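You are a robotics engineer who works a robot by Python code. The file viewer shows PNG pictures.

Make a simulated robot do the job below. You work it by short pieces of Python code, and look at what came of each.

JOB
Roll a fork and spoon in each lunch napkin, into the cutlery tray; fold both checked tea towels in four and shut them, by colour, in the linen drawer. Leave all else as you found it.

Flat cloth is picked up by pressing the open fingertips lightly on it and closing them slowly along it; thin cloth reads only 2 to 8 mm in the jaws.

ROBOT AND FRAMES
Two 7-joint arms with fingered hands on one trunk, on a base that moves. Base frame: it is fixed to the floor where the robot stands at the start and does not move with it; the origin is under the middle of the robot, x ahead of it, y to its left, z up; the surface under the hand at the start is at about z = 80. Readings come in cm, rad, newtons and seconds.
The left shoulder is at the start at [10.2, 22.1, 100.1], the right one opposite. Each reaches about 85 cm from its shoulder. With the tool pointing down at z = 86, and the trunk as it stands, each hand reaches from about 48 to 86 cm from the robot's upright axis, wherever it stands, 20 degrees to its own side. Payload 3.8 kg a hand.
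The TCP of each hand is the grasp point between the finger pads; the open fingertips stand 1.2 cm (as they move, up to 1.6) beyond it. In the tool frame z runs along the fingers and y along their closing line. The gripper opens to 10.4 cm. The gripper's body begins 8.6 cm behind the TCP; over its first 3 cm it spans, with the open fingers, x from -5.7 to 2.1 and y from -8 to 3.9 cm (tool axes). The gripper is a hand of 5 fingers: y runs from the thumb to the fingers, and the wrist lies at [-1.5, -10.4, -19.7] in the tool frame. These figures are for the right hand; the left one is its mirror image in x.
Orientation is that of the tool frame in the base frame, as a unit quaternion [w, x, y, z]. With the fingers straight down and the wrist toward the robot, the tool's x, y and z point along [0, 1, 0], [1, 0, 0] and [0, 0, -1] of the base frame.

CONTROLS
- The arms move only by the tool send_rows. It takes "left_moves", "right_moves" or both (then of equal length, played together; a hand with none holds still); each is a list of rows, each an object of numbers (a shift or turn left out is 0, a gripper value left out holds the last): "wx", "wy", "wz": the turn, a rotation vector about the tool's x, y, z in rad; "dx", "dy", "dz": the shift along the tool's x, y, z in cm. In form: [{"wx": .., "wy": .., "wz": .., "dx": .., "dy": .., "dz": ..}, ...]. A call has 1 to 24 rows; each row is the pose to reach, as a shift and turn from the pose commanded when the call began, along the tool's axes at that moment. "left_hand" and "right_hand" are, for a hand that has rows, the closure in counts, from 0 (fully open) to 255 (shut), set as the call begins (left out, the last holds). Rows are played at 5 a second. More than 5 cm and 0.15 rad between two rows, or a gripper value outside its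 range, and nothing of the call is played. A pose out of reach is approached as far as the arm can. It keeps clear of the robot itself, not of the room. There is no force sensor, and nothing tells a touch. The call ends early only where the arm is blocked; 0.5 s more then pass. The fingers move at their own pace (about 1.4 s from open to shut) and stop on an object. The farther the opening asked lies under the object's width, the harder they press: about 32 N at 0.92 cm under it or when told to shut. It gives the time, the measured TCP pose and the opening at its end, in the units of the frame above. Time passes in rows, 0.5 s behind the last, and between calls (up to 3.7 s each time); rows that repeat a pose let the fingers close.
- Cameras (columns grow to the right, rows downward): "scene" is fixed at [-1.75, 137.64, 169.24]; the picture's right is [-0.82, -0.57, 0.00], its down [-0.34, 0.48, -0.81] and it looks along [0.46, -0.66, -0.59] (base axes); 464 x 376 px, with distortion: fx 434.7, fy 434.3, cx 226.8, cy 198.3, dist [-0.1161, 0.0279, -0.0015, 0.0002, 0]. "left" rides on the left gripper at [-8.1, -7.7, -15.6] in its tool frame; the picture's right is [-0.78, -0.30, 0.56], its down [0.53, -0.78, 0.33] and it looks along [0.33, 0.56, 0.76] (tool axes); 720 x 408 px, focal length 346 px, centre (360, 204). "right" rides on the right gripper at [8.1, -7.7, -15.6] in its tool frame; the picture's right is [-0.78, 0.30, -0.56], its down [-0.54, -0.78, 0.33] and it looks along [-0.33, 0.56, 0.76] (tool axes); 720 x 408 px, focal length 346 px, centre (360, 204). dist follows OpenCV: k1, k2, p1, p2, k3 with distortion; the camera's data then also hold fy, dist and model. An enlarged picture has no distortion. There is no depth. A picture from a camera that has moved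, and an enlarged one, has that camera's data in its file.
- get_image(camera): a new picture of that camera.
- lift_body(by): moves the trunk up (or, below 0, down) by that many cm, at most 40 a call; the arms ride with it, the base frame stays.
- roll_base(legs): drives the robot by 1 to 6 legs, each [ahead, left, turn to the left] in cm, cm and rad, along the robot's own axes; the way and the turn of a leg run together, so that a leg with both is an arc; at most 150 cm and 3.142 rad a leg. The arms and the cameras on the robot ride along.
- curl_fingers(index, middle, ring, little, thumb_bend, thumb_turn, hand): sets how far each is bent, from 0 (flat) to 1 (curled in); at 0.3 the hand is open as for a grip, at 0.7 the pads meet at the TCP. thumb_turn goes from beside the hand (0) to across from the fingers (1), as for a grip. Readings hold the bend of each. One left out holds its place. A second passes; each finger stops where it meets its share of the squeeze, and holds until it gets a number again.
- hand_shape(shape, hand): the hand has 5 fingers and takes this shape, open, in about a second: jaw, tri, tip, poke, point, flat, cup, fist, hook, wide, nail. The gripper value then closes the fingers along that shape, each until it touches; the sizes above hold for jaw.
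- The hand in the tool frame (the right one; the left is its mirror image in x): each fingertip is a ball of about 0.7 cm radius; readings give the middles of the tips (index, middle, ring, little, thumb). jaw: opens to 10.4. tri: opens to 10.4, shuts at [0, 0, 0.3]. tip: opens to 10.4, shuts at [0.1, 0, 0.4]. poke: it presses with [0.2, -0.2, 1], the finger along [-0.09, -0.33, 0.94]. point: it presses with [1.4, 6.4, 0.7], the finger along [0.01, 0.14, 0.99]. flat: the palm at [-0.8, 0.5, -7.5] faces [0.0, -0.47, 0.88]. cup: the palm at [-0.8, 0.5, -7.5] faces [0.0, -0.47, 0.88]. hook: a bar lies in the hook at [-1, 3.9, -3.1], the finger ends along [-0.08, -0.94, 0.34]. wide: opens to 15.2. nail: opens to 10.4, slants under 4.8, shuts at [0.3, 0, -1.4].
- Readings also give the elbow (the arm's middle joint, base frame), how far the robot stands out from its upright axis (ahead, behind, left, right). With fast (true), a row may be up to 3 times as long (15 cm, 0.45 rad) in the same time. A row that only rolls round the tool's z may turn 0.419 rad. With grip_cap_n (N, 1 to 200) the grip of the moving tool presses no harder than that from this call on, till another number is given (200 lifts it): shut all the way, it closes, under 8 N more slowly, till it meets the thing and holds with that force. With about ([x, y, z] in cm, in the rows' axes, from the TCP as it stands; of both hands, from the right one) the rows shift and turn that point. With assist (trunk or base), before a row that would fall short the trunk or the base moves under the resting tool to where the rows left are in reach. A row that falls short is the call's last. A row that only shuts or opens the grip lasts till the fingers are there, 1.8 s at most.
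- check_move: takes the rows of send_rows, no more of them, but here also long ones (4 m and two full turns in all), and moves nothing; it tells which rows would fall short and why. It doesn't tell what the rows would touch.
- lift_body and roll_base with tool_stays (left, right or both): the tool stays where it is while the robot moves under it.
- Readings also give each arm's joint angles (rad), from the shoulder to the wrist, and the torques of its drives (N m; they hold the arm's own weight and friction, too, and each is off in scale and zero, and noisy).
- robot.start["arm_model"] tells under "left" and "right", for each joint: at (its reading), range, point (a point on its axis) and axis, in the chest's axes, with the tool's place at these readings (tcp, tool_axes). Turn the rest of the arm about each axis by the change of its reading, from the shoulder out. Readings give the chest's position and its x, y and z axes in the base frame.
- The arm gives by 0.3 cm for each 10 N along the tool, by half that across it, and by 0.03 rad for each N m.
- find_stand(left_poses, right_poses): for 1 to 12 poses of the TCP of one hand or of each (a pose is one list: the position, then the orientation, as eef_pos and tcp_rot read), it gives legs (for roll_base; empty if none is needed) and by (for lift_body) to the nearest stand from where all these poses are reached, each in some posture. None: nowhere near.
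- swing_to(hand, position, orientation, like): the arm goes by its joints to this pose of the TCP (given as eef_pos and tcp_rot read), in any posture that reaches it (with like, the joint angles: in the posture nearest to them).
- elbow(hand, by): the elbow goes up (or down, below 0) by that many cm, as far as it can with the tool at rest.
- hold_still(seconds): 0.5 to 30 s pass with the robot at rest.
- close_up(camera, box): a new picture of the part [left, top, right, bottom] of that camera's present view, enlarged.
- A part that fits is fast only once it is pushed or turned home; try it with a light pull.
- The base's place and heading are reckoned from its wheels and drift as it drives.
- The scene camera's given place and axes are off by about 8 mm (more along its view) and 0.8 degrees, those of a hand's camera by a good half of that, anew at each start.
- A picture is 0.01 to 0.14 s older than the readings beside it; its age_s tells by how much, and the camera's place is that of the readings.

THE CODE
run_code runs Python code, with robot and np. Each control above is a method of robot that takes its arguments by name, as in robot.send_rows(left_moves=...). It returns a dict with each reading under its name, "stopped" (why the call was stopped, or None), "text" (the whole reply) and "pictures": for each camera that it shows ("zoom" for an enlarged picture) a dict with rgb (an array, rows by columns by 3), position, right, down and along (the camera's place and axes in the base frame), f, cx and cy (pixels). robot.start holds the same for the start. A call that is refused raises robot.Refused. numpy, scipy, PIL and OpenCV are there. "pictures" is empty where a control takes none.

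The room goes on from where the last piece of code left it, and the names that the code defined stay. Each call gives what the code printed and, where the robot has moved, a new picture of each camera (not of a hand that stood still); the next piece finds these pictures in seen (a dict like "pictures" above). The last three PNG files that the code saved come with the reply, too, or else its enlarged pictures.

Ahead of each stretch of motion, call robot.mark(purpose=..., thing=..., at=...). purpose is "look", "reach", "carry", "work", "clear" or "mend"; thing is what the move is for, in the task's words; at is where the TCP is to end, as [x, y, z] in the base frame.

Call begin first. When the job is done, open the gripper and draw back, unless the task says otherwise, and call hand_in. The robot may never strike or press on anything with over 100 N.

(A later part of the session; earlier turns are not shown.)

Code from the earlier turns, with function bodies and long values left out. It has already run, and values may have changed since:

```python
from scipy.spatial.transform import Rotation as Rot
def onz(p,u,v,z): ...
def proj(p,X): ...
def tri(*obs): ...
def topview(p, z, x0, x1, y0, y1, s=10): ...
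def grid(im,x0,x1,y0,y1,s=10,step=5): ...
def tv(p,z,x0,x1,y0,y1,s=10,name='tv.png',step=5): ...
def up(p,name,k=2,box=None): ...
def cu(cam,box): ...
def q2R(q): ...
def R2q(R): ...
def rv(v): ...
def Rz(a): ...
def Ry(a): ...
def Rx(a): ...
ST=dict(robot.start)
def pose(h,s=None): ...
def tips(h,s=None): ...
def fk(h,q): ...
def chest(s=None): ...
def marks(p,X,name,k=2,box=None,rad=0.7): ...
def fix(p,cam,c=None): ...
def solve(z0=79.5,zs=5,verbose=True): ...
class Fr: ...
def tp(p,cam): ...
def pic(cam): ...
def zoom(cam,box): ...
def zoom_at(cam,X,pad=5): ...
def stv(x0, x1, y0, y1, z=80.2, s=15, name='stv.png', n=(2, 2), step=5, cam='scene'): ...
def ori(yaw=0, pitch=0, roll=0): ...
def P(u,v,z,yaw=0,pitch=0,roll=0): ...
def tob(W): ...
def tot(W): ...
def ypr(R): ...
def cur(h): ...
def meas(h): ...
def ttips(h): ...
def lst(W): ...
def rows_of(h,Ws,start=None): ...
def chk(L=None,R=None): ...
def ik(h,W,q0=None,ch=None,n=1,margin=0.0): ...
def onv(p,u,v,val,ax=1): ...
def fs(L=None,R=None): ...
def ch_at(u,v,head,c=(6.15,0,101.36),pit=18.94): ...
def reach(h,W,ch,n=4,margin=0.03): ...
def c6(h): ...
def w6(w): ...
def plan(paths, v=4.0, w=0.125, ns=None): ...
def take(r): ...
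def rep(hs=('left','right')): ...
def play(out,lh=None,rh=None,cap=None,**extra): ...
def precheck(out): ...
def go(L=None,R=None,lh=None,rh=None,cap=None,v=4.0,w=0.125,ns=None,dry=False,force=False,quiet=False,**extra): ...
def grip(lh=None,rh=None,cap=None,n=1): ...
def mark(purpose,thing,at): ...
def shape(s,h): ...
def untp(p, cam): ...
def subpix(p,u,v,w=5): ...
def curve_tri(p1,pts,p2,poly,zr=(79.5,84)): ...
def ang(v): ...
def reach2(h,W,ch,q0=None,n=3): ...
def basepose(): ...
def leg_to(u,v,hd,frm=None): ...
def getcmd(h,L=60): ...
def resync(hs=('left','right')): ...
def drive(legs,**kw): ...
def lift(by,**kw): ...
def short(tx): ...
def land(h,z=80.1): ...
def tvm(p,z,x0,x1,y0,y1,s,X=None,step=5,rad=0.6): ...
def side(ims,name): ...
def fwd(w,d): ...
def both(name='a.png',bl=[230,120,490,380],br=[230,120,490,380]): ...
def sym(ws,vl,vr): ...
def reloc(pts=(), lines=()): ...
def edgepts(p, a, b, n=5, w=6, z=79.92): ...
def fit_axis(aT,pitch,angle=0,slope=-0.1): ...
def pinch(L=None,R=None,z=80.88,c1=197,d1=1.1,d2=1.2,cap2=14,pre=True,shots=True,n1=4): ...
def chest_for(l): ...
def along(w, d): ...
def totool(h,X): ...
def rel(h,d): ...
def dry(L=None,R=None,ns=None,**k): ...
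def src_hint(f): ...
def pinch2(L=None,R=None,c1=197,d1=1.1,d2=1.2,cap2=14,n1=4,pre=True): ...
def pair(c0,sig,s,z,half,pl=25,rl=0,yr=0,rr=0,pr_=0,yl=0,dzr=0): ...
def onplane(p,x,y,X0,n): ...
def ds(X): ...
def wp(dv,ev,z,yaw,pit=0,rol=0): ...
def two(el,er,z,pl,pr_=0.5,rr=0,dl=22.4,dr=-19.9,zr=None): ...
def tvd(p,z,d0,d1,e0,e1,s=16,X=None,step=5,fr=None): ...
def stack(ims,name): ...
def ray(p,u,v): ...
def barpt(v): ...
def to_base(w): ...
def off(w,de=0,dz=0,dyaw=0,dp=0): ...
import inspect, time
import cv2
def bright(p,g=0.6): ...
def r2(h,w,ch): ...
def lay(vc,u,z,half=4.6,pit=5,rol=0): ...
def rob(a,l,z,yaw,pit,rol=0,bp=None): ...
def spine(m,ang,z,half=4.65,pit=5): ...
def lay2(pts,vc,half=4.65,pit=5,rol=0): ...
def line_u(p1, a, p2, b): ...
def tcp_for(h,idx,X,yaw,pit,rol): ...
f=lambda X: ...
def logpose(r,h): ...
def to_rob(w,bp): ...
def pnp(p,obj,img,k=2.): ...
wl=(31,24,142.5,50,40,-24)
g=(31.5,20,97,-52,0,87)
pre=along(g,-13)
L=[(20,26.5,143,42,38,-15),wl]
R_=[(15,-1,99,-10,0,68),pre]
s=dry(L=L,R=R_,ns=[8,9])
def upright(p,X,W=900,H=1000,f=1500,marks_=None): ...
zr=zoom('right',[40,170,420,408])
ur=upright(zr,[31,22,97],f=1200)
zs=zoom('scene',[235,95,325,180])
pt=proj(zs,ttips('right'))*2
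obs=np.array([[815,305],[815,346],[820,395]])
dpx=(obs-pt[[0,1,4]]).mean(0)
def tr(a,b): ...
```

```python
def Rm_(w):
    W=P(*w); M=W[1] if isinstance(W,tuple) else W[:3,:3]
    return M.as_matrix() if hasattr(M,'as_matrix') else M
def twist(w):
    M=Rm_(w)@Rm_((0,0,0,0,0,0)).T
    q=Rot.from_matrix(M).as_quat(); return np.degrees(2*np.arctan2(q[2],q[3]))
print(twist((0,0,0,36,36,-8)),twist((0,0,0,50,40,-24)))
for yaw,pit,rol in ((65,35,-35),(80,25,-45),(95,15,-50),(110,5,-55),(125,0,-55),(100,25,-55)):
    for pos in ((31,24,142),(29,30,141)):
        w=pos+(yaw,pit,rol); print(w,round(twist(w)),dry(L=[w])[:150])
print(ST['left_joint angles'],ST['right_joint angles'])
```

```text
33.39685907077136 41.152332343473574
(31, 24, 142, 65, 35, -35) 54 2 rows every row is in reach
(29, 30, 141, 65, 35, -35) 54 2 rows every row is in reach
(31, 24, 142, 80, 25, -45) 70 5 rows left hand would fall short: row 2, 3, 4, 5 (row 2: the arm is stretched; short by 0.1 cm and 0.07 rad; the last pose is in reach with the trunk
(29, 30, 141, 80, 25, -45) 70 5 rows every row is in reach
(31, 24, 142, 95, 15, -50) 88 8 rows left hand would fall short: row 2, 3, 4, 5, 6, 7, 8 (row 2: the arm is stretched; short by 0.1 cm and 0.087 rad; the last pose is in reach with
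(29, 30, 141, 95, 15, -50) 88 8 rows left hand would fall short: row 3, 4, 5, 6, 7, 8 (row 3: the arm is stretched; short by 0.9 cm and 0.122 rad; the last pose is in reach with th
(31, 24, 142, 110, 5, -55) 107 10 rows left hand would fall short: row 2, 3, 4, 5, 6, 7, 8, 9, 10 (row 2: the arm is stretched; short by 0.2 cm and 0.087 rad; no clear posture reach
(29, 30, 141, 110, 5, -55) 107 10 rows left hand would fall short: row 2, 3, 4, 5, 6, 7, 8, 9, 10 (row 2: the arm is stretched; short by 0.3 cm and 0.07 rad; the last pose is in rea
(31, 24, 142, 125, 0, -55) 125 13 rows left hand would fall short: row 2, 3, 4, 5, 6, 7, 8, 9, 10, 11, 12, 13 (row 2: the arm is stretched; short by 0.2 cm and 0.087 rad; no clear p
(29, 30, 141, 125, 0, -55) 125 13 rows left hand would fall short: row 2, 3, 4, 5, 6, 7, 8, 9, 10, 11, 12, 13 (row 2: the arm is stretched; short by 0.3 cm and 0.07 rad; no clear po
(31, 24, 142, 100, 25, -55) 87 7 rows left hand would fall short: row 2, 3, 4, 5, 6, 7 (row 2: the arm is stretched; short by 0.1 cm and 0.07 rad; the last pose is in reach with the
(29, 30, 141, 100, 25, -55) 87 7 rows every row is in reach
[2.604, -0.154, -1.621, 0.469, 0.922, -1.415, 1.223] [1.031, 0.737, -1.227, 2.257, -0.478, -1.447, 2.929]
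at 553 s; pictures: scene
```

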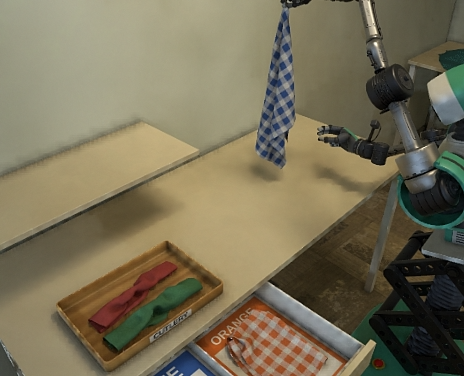

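```python
for yaw,pit,rol in ((105,35,-45),(115,30,-55),(125,40,-55),(130,30,-62)):
    for pos in ((28,28,141),(26,32,141)):
        w=pos+(yaw,pit,rol); print(w,round(twist(w)),dry(L=[pos+(65,38,-35),w])[:170])
```

```text
(28, 28, 141, 105, 35, -45) 90 7 rows left hand would fall short: row 6, 7 (row 6: the arm is stretched; short by 0.2 cm and 0.157 rad; the last pose is in reach with the trunk moved by 15.0 cm; with a
(26, 32, 141, 105, 35, -45) 90 8 rows every row is in reach
(28, 28, 141, 115, 30, -55) 99 8 rows left hand would fall short: row 6, 7, 8 (row 6: joint 2 at its end (1 is at the shoulder); short by 0.1 cm and 0.105 rad; the last pose is in reach with the trunk 
(26, 32, 141, 115, 30, -55) 99 9 rows left hand would fall short: row 9 (row 9: the arm is stretched; short by 0.1 cm and 0.087 rad; the last pose is in reach with the trunk moved by 5.0 cm; with assis
(28, 28, 141, 125, 40, -55) 104 9 rows left hand would fall short: row 6, 7, 8, 9 (row 6: joint 2 at its end (1 is at the shoulder); short by 0.1 cm and 0.122 rad; no clear posture reaches the last pose
(26, 32, 141, 125, 40, -55) 104 10 rows left hand would fall short: row 9, 10 (row 9: joint 2 at its end (1 is at the shoulder); short by 0.1 cm and 0.14 rad; the last pose is in reach with the trunk mo
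(28, 28, 141, 130, 30, -62) 112 10 rows left hand would fall short: row 6, 7, 8, 9, 10 (row 6: the arm is stretched; short by 0.2 cm and 0.07 rad; no clear posture reaches the last pose from here; it do
(26, 32, 141, 130, 30, -62) 112 11 rows left hand would fall short: row 9, 10, 11 (row 9: the arm is stretched; short by 0.1 cm and 0.087 rad; the last pose is in reach with the trunk moved by 25.0 cm;
at 553 s; pictures: scene
```

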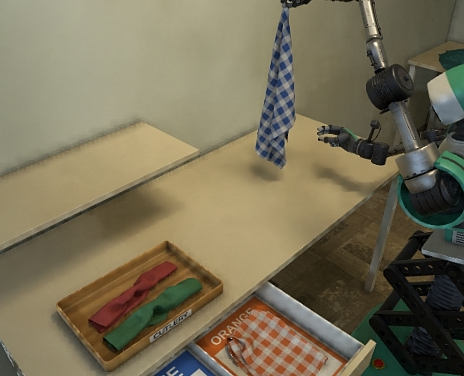

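```python
w=(27.5,31,141.3,102,30,-47); print(twist(w))
L=[(29,28,142,70,37,-35),w]
s=dry(L=L,ns=[4,7]); print(s)
for yaw in (-48,-56):
    g=(27.5,27,96.5,yaw,0,87); print(dry(R=[along(g,-7),g])[:200])
if 'every row' in s:
    go(L=L,ns=[4,7])
```

```text
88.70913037087604
11 rows left hand would fall short: row 9, 10, 11 (row 9: the arm is stretched; short by 0.3 cm and 0.07 rad; the last pose is in reach with the trunk moved by 5.0 cm; with assist the robot looks for a place from which the rows are in reach)
5 rows every row is in reach
5 rows every row is in reach
at 553 s; pictures: scene
```

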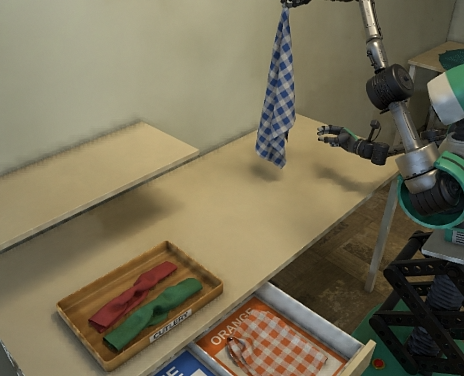

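```python
zr=zoom('right',[0,150,400,408]); ur=upright(zr,[27,27,97],f=1200); up(bright(ur,0.6),'a.png',1)
zs=zoom('scene',[235,105,325,190]); up(bright(zs,0.8),'c.png',2)
pr=pic('right'); up(bright(pr,0.7),'b.png',1.3)
```

```text
at 553 s; pictures: a.png, c.png, b.png
```

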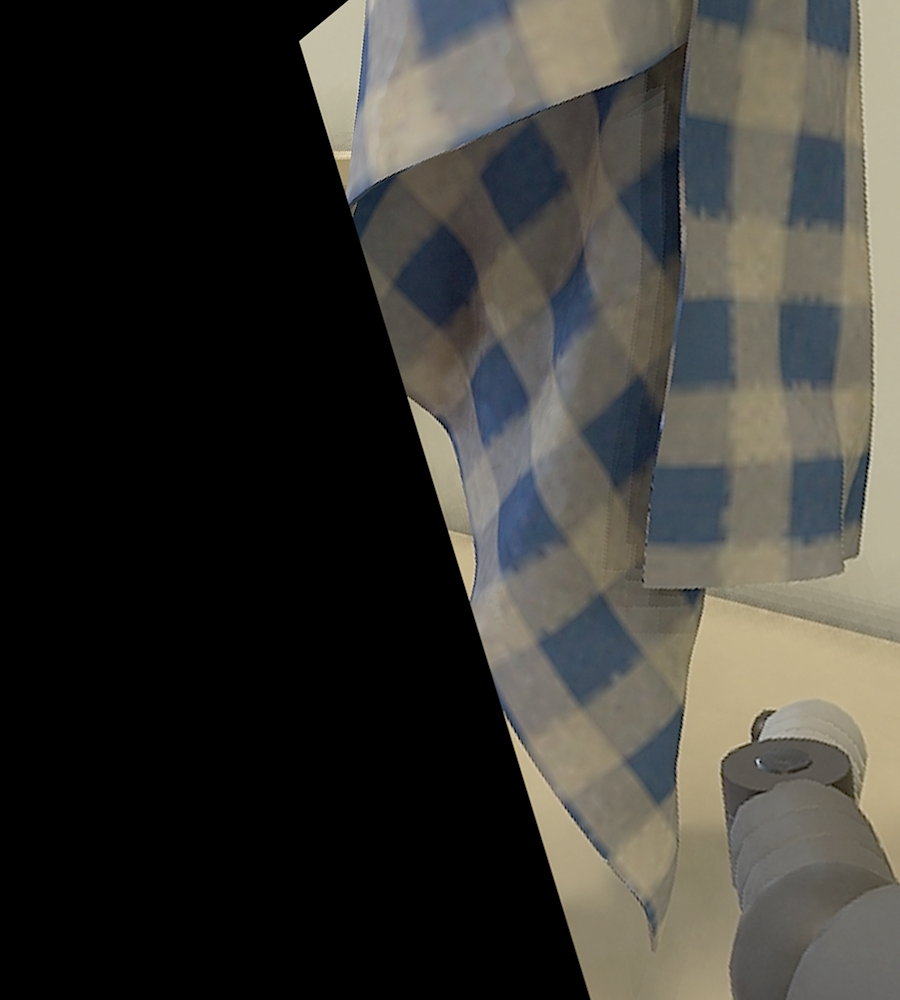

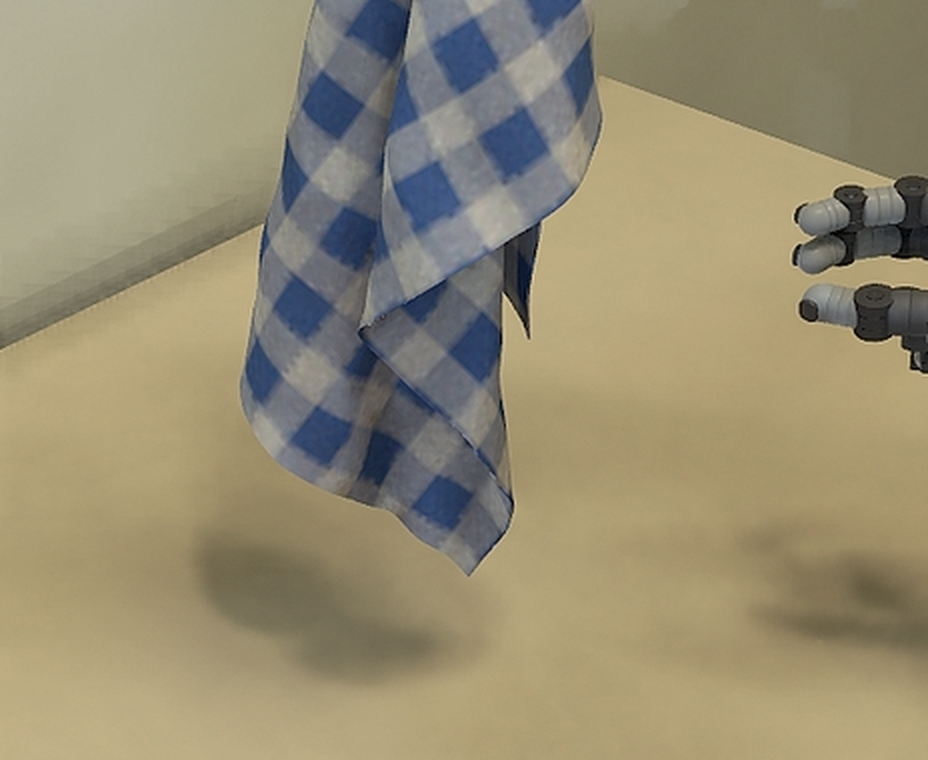

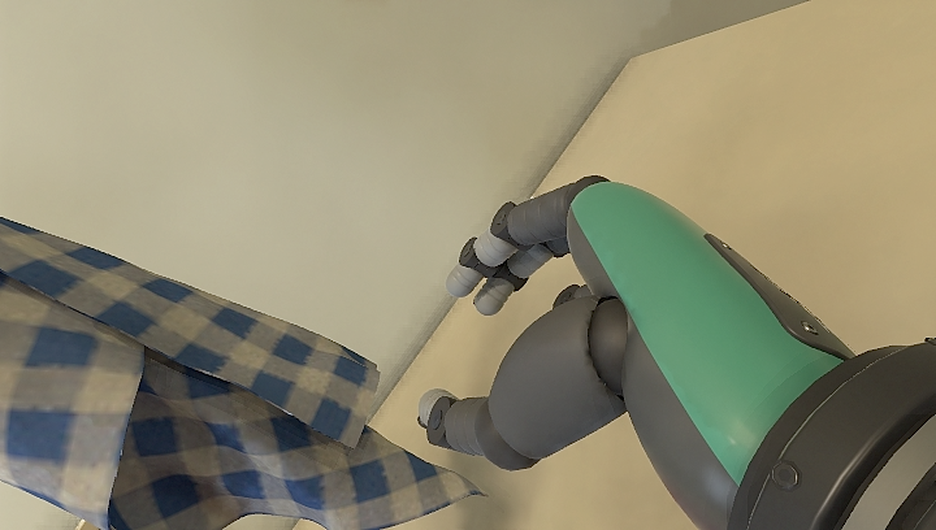

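```python
w=(25.3,32,141,104,33,-46); print(twist(w))
L=[(27.5,28,141.7,68,38,-35),w]
s=dry(L=L,ns=[4,7]); print(s)
for yaw in (-48,-56):
    g=(25,28,96.5,yaw,0,87); print(dry(R=[along(g,-7),g])[:200])
if 'every row' in s:
    go(L=L,ns=[4,7])
```

```text
89.66702674236737
11 rows every row is in reach
5 rows every row is in reach
5 rows every row is in reach
left at [ 25.15  31.77 140.95] [104.   33.1 -45.9] err [-0.15 -0.23 -0.05] w 0.63 tipz [141.83 140.56 143.02 142.49 140.62] elbow [ -9.  26. 127.]
at 555 s; pictures: scene, left
```

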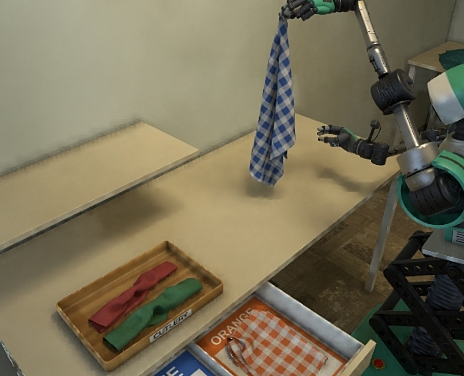

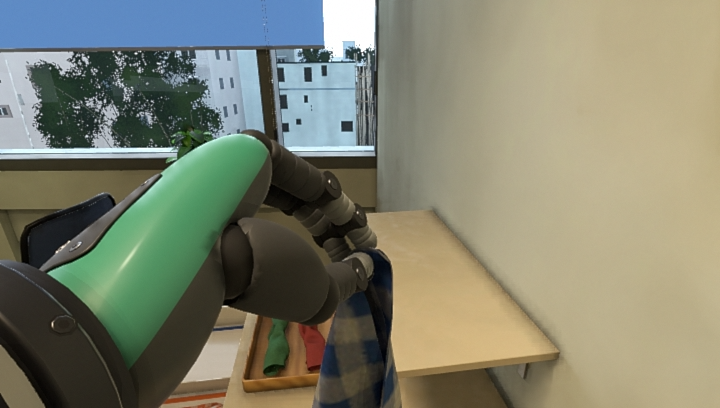

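```python
g=(25,28,96.0,-54,0,87); pre=along(g,-11)
s=dry(R=[pre,g]); print(s,np.round(pre,1))
if 'every row' not in s:
    g=(25,28,96.0,-48,0,87); pre=along(g,-10); s=dry(R=[pre,g]); print(s,np.round(pre,1))
if 'every row' in s:
    go(R=[pre],ns=[5])
    zr=zoom('right',[40,150,440,408]); ur=upright(zr,[25,28,96],f=1200); up(bright(ur,0.6),'a.png',1)
    zs=zoom('scene',[230,115,330,200]); up(bright(zs,0.8),'c.png',2)
```

```text
6 rows every row is in reach [ 16.1  21.5  96.6 -54.    0.   87. ]
right at [16.12 21.6  96.59] [-53.8   0.1  87.1] err [0.01 0.06 0.01] w 4.37 tipz [97.54 95.68 94.39 93.31 96.6 ] elbow [ -8. -13.  86.]
at 561 s; pictures: scene, right, a.png, c.png
```

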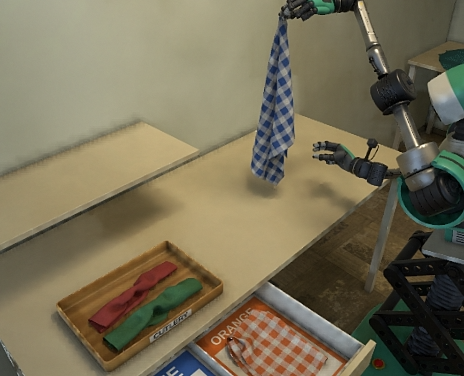

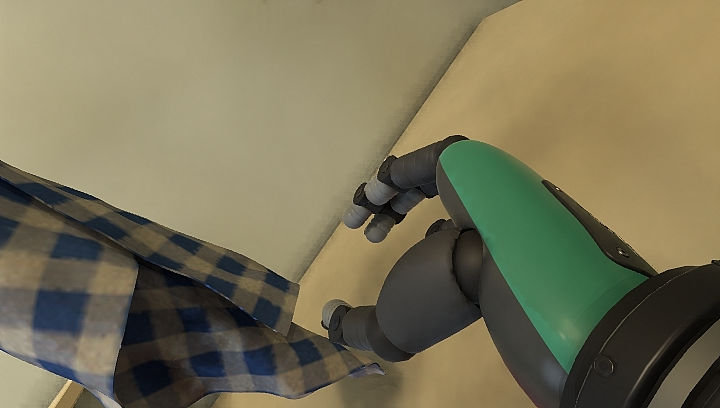

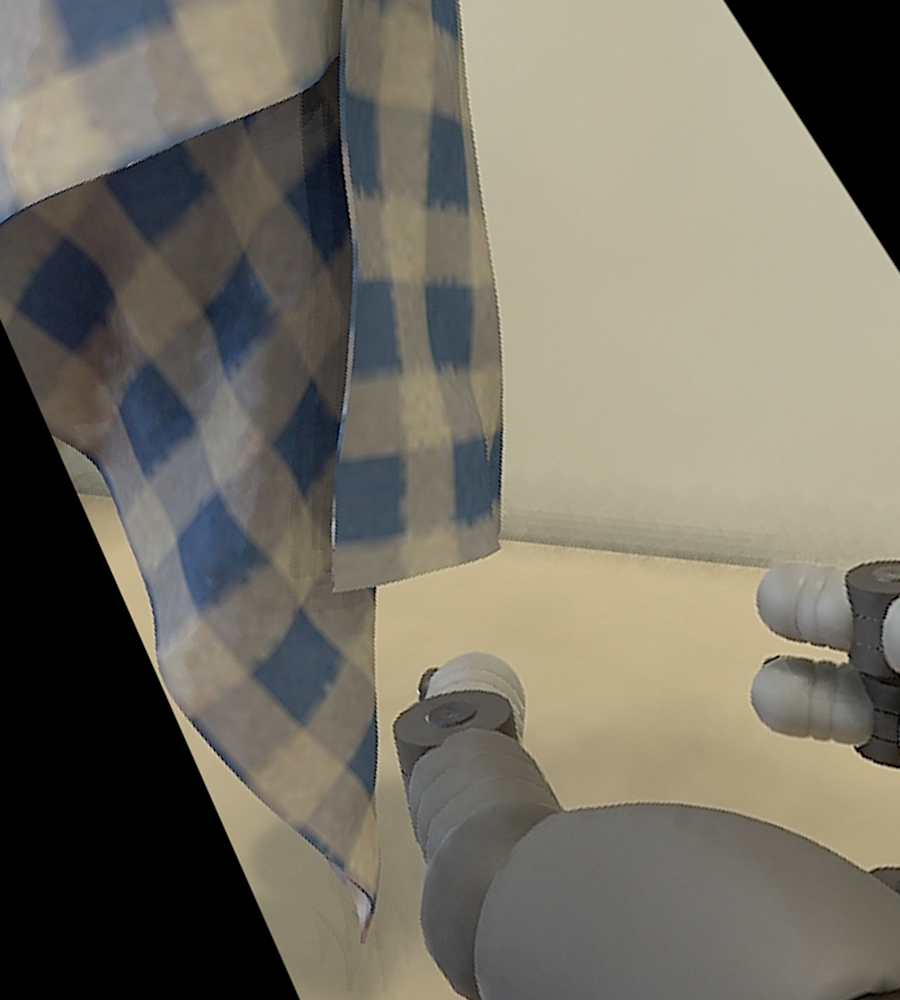

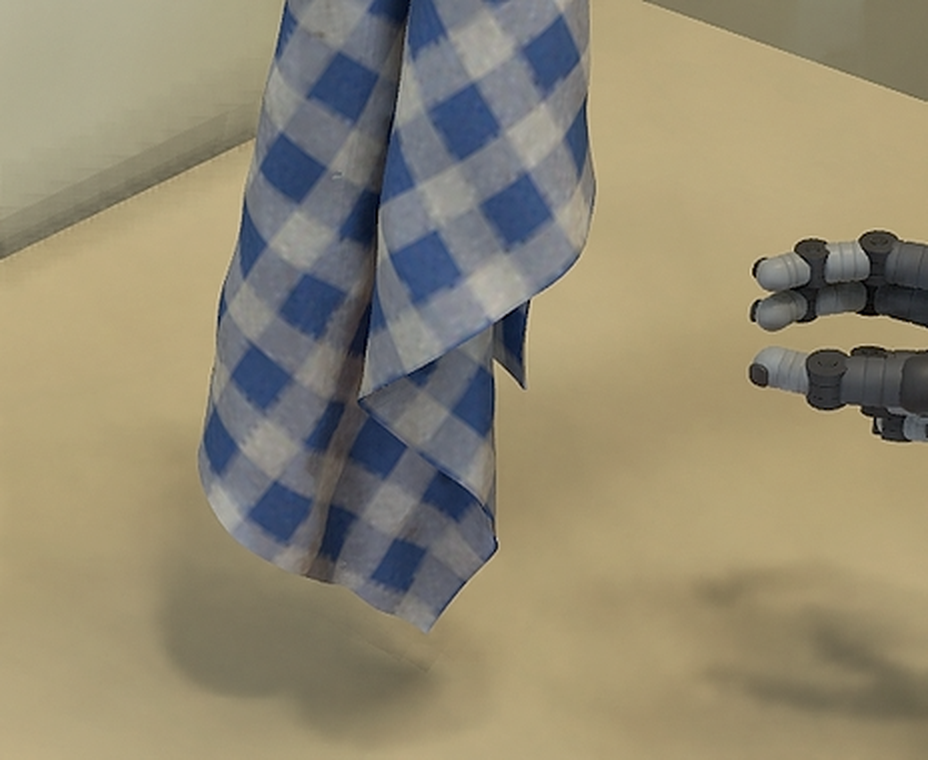

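```python
zr=zoom('right',[40,150,440,408]); ur=upright(zr,[25,28,96],f=1200); up(bright(ur,0.6),'a.png',1)
zs=zoom('scene',[250,130,330,190]); up(bright(zs,0.7),'c.png',2)
print(proj(zs,ttips('right'))*2); print(ST['right_joint angles'])
```

```text
[[741.53 216.21]
 [739.32 272.93]
 [938.83 381.93]
 [959.65 416.05]
 [748.52 339.25]]
[0.829, 0.309, -1.222, 2.126, -0.791, -1.588, 2.723]
at 561 s; pictures: a.png, c.png
```

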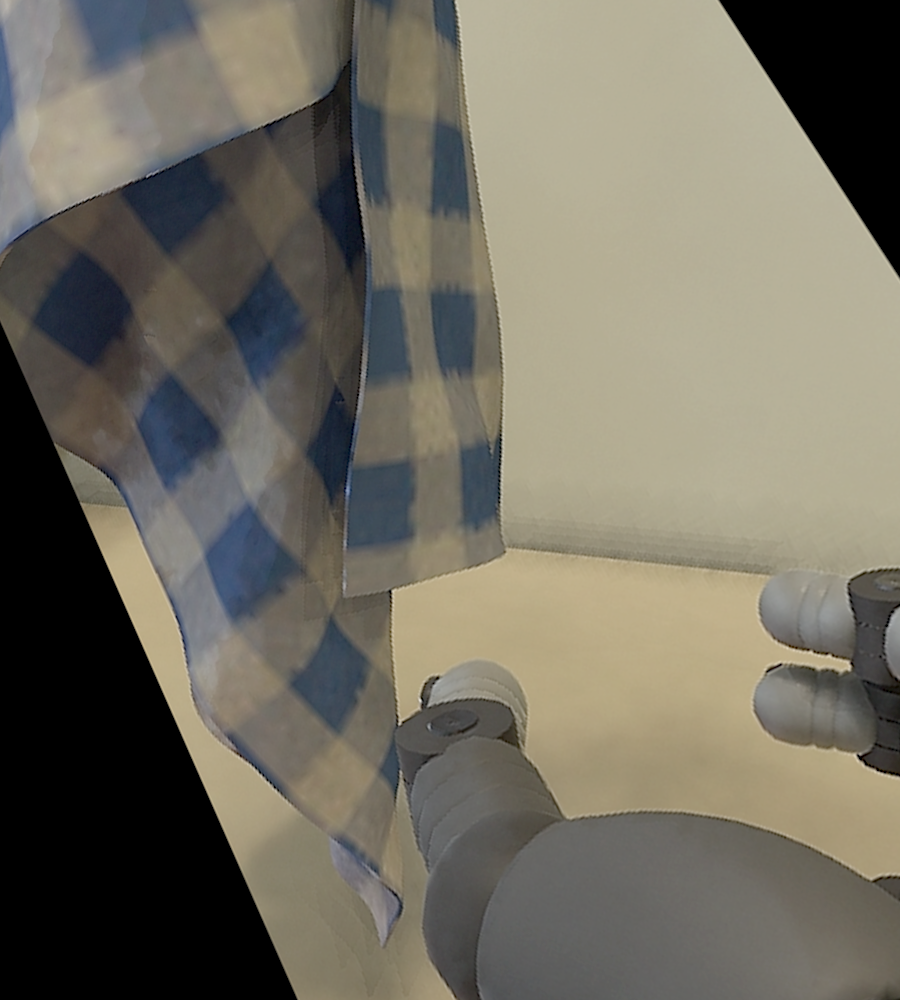

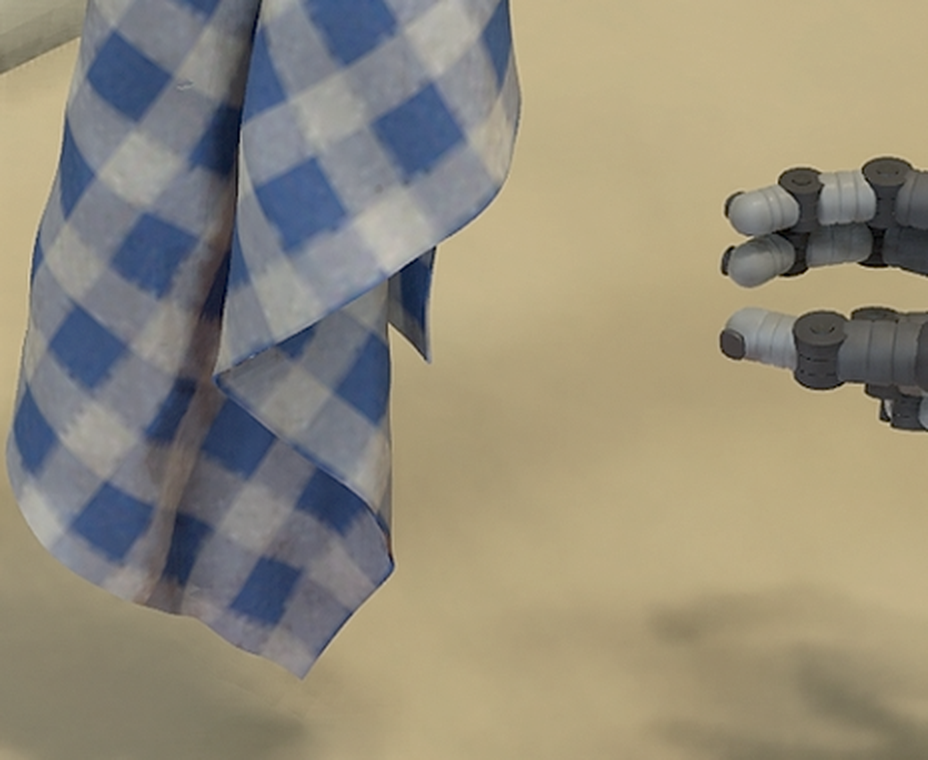

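```python
pt=proj(zs,ttips('right'))*2
obs=np.array([[752,213],[750,263],[752,337]]); dpx=(obs-pt[[0,1,4]]).mean(0); print(dpx)
B_,_=tr((344,598),(431,362)); print('B',B_,_)
print('C',tr((385,948),(303,680)))
print('C fold bottom',tr((205,715),(393,565)))
print('edge up',tr((352,465),(434,250)))
print('sq',tr((250,505),(362,338)),tr((240,622),(375,425)))
# short edge by its height (level with B)
for q in ((412,580),(465,565),(505,552)):
    print(q,onz(ur,q[0],q[1],B_[2]), onz(ur,q[0],q[1],B_[2]+0.2))
print(totool('right',B_), ur['position'])
```

```text
[ 8.21 -5.13]
B [22.1 29.5 94.6] [0.24, 0.24]
C (array([25.5, 30.1, 82.1]), [0.2, 0.2])
C fold bottom (array([20.7, 33. , 90.7]), [0.65, 0.65])
edge up (array([22.5, 29.2, 97.9]), [0.44, 0.44])
sq (array([22.7, 32.1, 96.3]), [0.19, 0.19]) (array([21.9, 32.1, 93.7]), [0.23, 0.23])
(412, 580) [23.07 28.27 94.6 ] [22.62 28.09 94.8 ]
(465, 565) [24.39 27.4  94.6 ] [23.91 27.24 94.8 ]
(505, 552) [25.55 26.74 94.6 ] [25.05 26.59 94.8 ]
[-1.47 -2.92  9.61] [ -1.27  18.77 105.35]
at 561 s; pictures: none, as the robot has not moved
```

```python
g=(23.8,28.75,96.8,-54,0,78); pre=along(g,-4.5)
s=dry(R=[pre,g],ns=[3,4]); print(s,np.round(pre,1))
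if 'every row' in s:
    mark('reach','blue tea towel',g[:3])
    go(R=[pre,g],ns=[3,4])
    zr=zoom('right',[230,130,470,370]); ur=upright(zr,[23.8,28.75,96.8],W=900,H=800,f=1400); up(bright(ur,0.6),'a.png',1)
    zs=zoom('scene',[255,135,325,185]); up(bright(zs,0.7),'c.png',2)
```

```text
7 rows every row is in reach [ 20.2  26.2  97.7 -54.    0.   78. ]
right at [23.86 28.75 96.82] [-54.2  -0.2  77.8] err [0.06 0.   0.02] w 4.37 tipz [97.68 95.86 95.56 94.61 96.81] elbow [-5. -4. 88.]
at 564 s; pictures: scene, right, a.png, c.png
```

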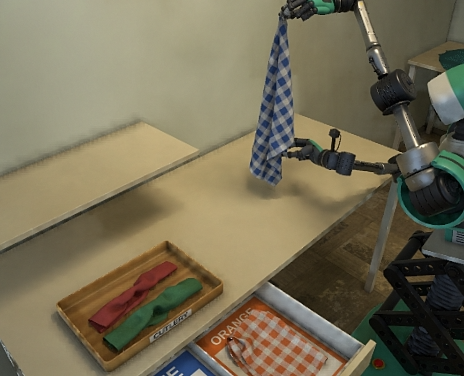

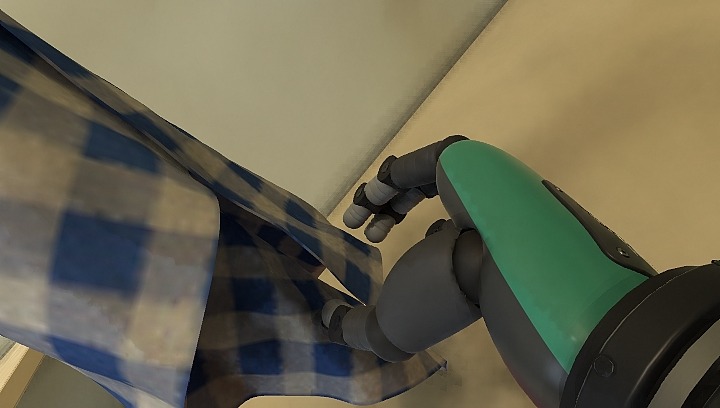

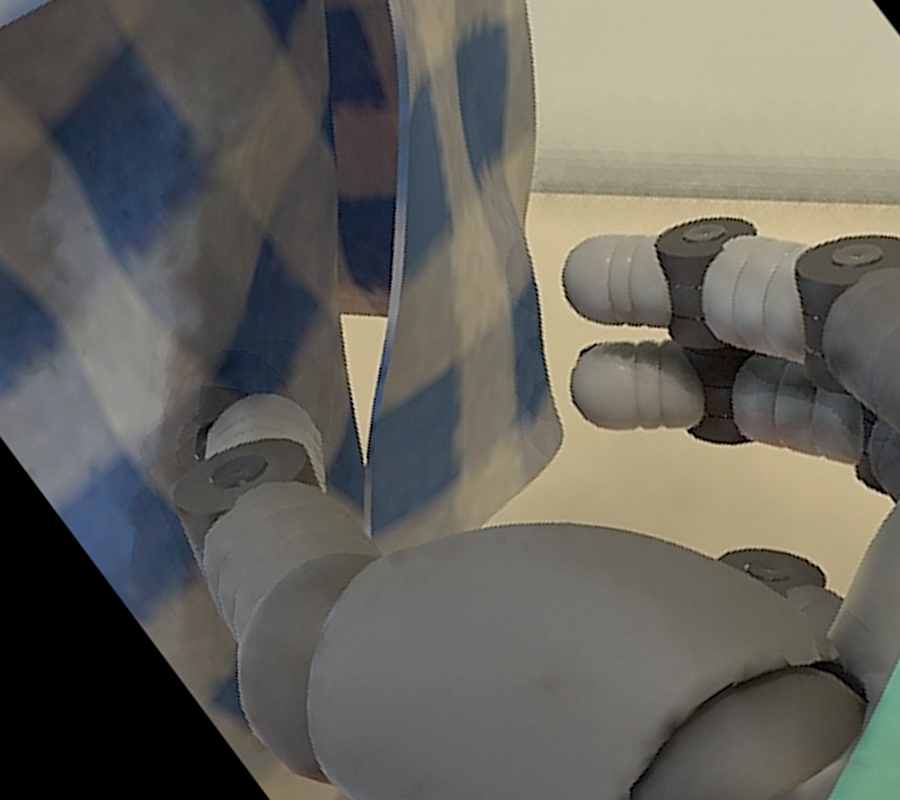

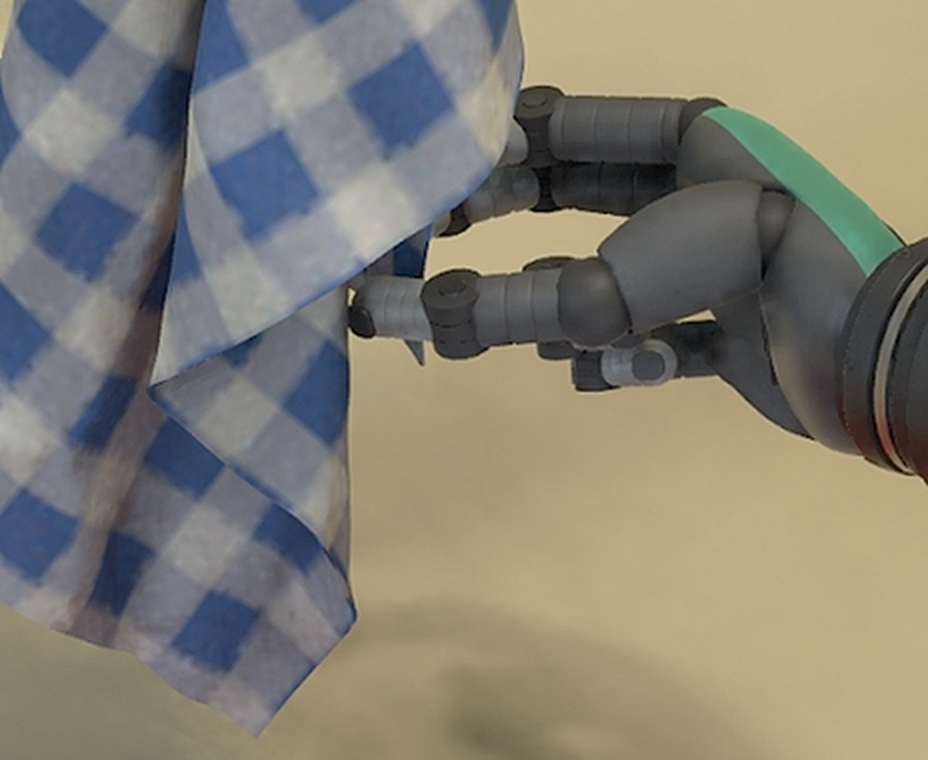

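```python
g2=along(g,0.45)
go(R=[g2,g2],rh=255,cap=14,ns=[2,3])
print(ST['right_fingertips'])
zr=zoom('right',[230,130,470,370]); ur=upright(zr,[23.8,28.75,96.8],W=900,H=800,f=1400); up(bright(ur,0.6),'a.png',1)
zs=zoom('scene',[255,135,325,185]); up(bright(zs,0.7),'c.png',2)
```

```text
right at [24.25 29.05 96.79] [-54.2  -0.2  77.8] err [0.09 0.04 0.08] w 1.39 tipz [97.65 95.85 95.53 94.58 96.73] elbow [-5. -4. 88.]
[[0.97, 1.0, 0.4], [-0.88, 1.3, 0.36], [-2.48, -0.7, -5.5], [-3.6, -0.74, -6.19], [0.01, -1.72, 0.36]]
at 566 s; pictures: scene, right, a.png, c.png
```

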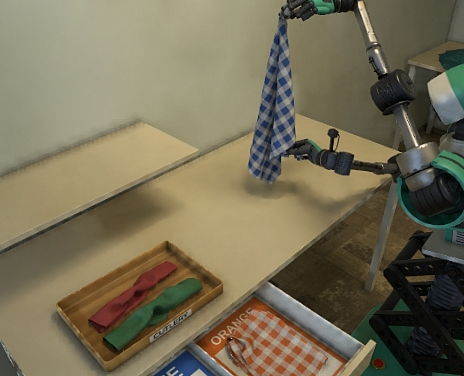

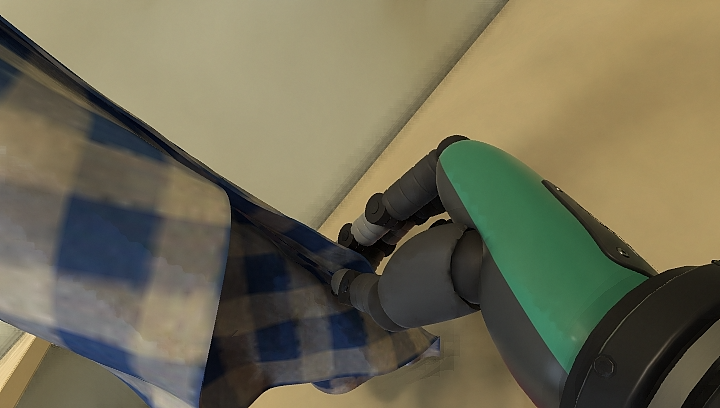

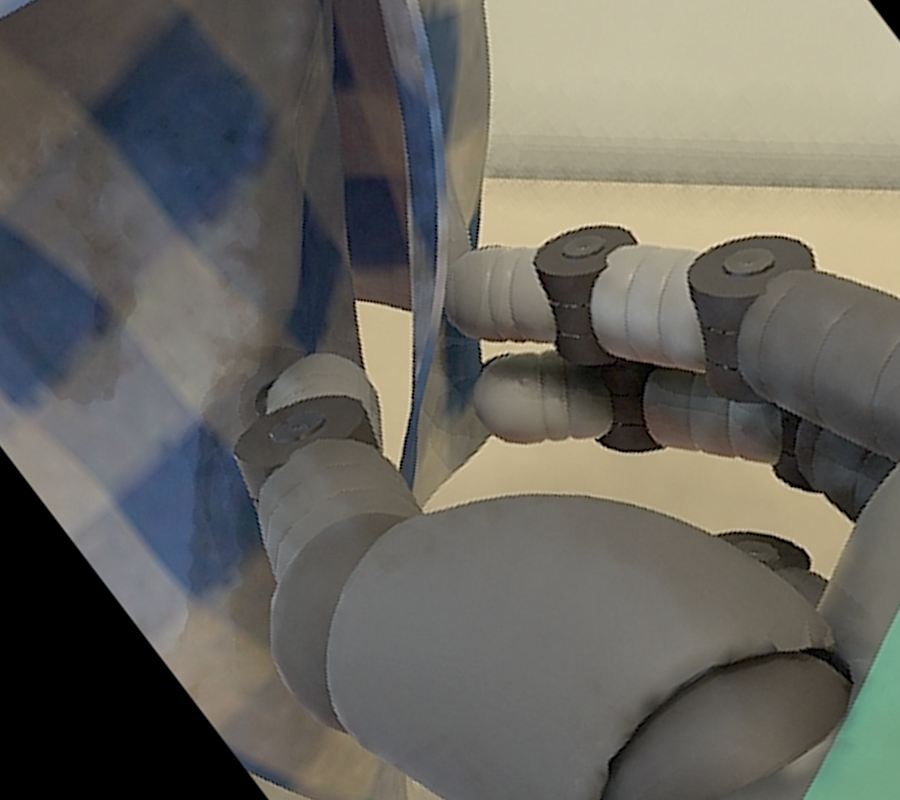

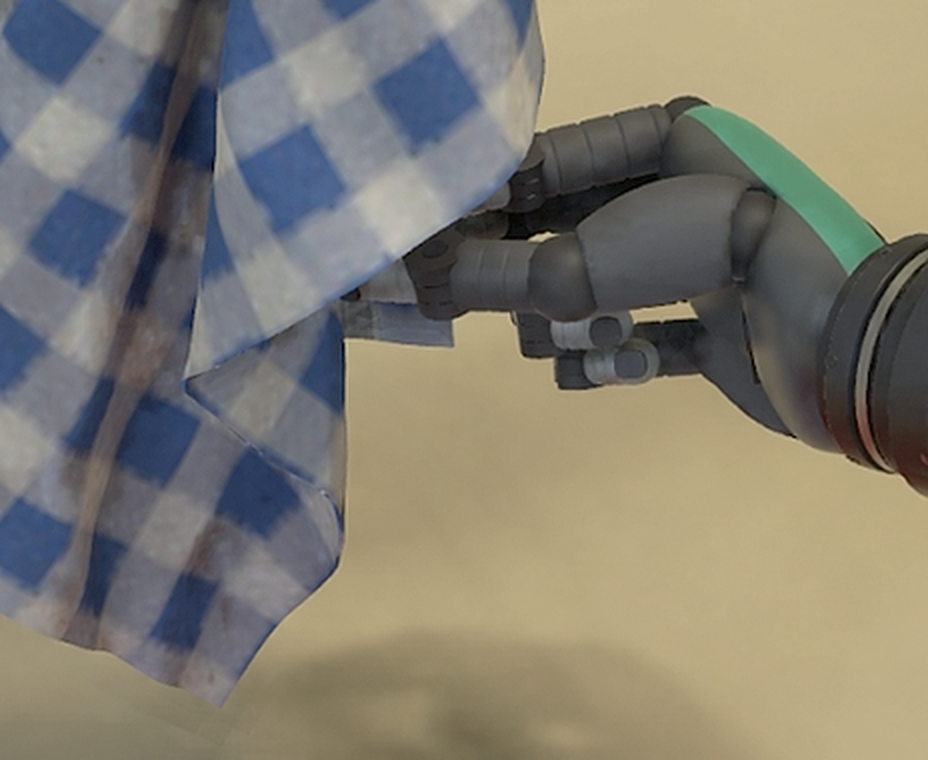

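```python
zr=zoom('right',[230,130,470,370]); ur=upright(zr,[23.8,28.75,96.8],W=900,H=800,f=1400); up(bright(ur,0.6),'a.png',1)
zs=zoom('scene',[255,135,325,185]); up(bright(zs,0.7),'c.png',2)
r=robot.get_image(camera='right'); print({k:r[k] for k in r if 'right_' in k})
print(c6('left'),c6('right'),np.linalg.norm(c6('left')[:3]-c6('right')[:3]))
```

```text
{}
[ 25.3  32.  141.  104.   33.  -46. ] [ 24.16  29.01  96.71 -54.    -0.    78.  ] 44.40918507549723
at 569 s; pictures: a.png, c.png
```

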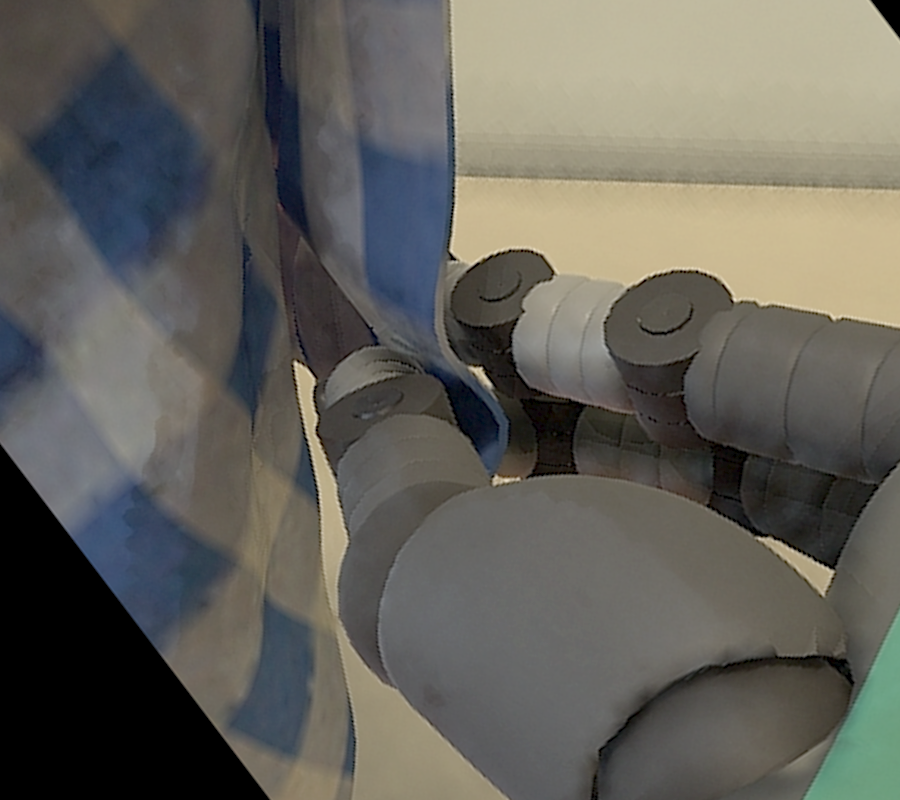

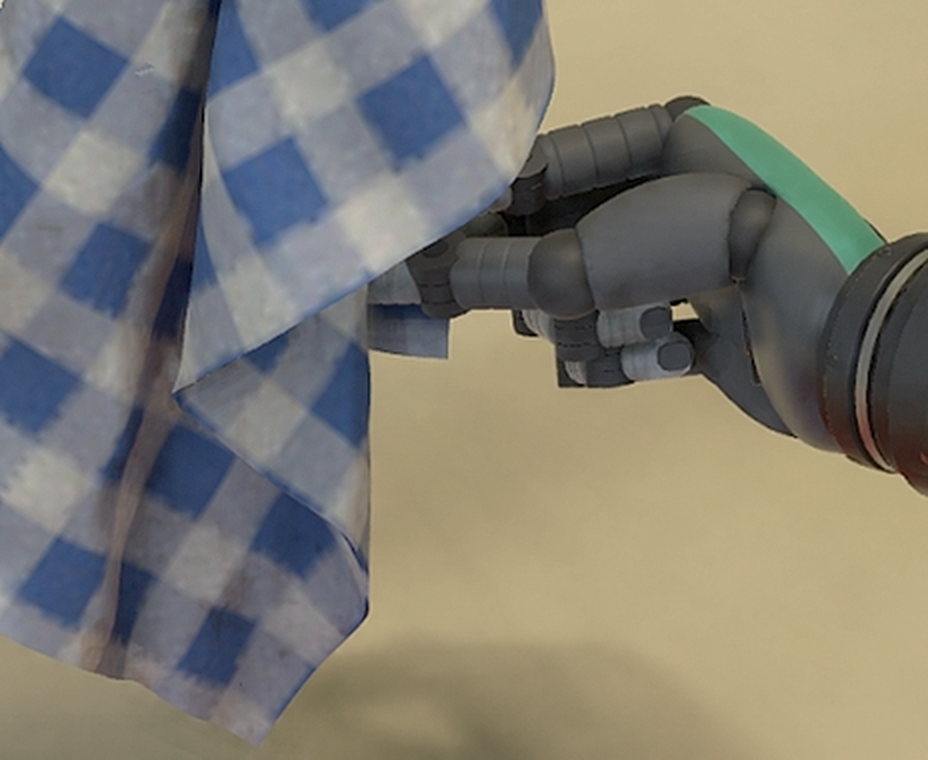

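```python
sig=116.; C0=np.array([19.,3.5,0]); d=np.array([np.cos(np.radians(sig)),np.sin(np.radians(sig)),0]); e=np.array([d[1],-d[0],0])
def edge(mid,el,half,ol,or_):
    t=np.cos(np.radians(el))*d+np.array([0,0,np.sin(np.radians(el))])
    return tuple(np.array(mid)+half*t)+tuple(ol), tuple(np.array(mid)-half*t)+tuple(or_)
mc=C0-4*e+[0,0,120]
W=[edge((23.5,25,121.5),72,21.7,(78,32,-30),(-38,3,66)),edge((21,17,123),48,21.6,(35,27,-15),(-12,8,44)),edge((18,9,122.5),24,21.7,(-12,20,-10),(10,14,22)),edge(mc,0,21.9,(-56,14,-8),(26,18,0))]
L=[w[0] for w in W]; R_=[w[1] for w in W]
for a,b in W: print(np.round(a,1),np.round(b,1))
print(dry(L=L,R=R_,ns=[5,6,6,6]))
```

```text
[ 20.6  31.  142.1  78.   32.  -30. ] [ 26.4  19.  100.9 -38.    3.   66. ]
[ 14.7  30.  139.1  35.   27.  -15. ] [ 27.3   4.  106.9 -12.    8.   44. ]
[  9.3  26.8 131.3 -12.   20.  -10. ] [ 26.7  -8.8 113.7  10.   14.   22. ]
[  5.8  21.4 120.  -56.   14.   -8. ] [ 25.  -17.9 120.   26.   18.    0. ]
24 rows every row is in reach
at 569 s; pictures: scene, left
```

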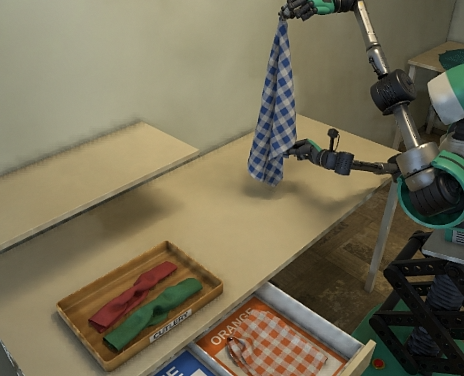

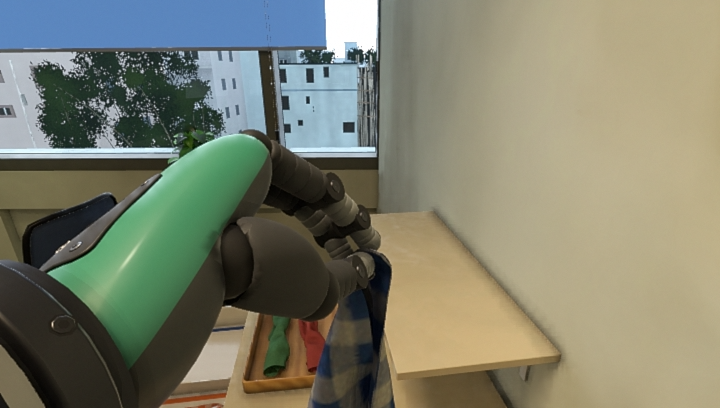

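```python
mark('work','blue tea towel',L[-1][:3])
t0=time.time(); go(L=L,R=R_,ns=[5,6,6,6]); print(time.time()-t0)
zs=zoom('scene',[240,20,440,220]); up(bright(zs,0.9),'c.png',2)
```

```text
left at [  5.75  21.48 120.11] [-55.8  14.4  -8.1] err [-0.05  0.05  0.11] w 0.22 tipz [120.05 119.86 125.99 126.23 119.99] elbow [-11.  58. 114.]
right at [ 25.03 -17.93 120.  ] [25.7 18.   0.2] err [0.02 0.01 0.  ] w 0.0 tipz [119.62 119.56 126.04 126.44 119.46] elbow [ -8. -31. 109.]
45.88636231422424
at 575 s; pictures: scene, right, left, c.png
```

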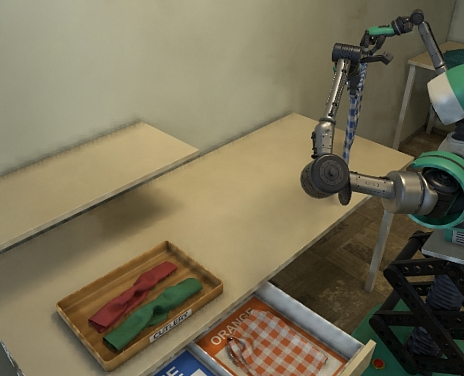

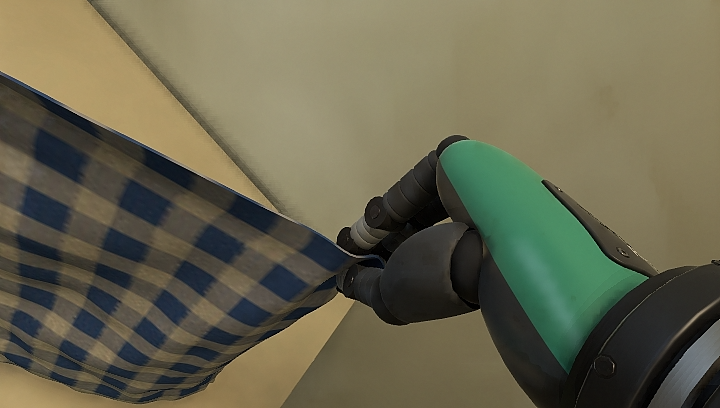

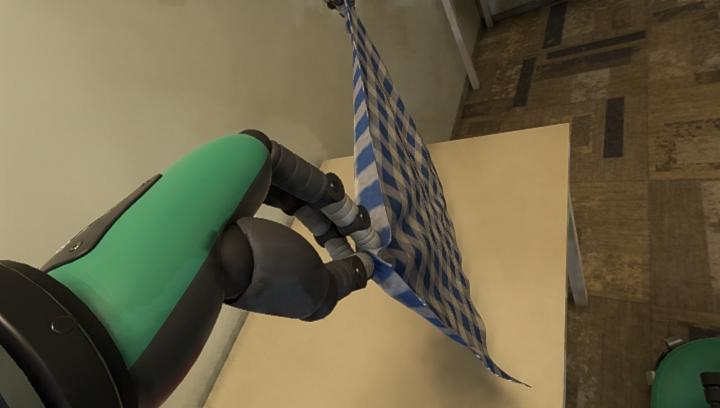

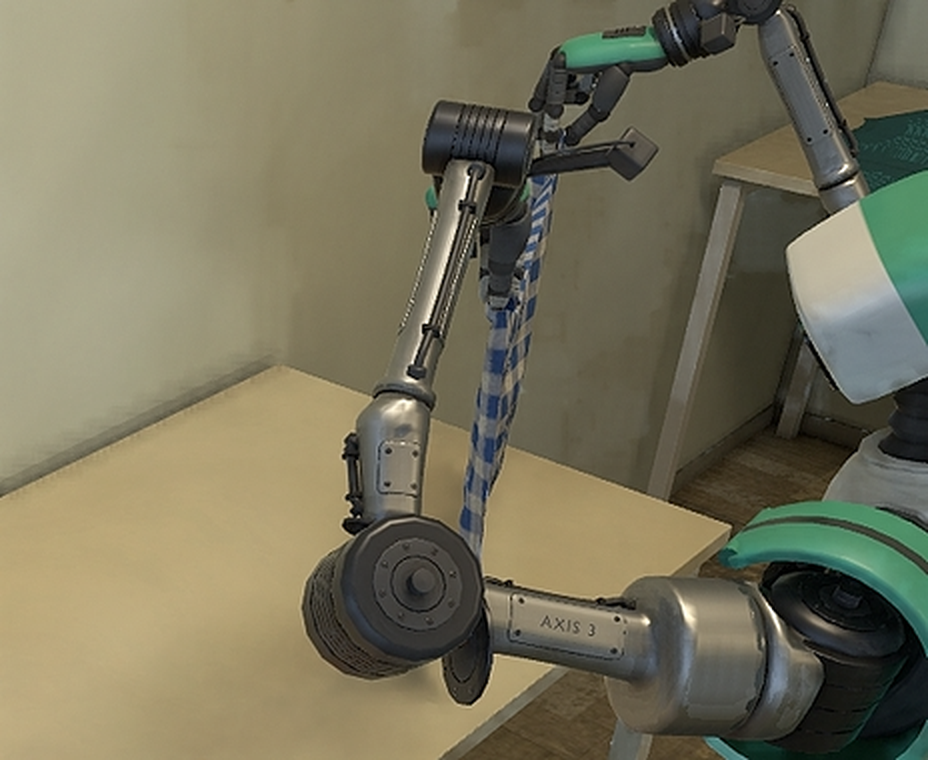

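```python
zl=zoom('left',[340,60,580,400]); up(bright(zl,0.7),'b.png',2.2)
zr=zoom('right',[0,230,330,408]); up(bright(zr,0.6),'a.png',2)
print(zl['position'],zr['position'], zl['rgb'].shape, zr['rgb'].shape)
```

```text
[ -5.85  27.75 134.12] [ 10.33 -16.19 132.88] (408, 720, 3) (408, 720, 3)
at 578 s; pictures: b.png, a.png
```

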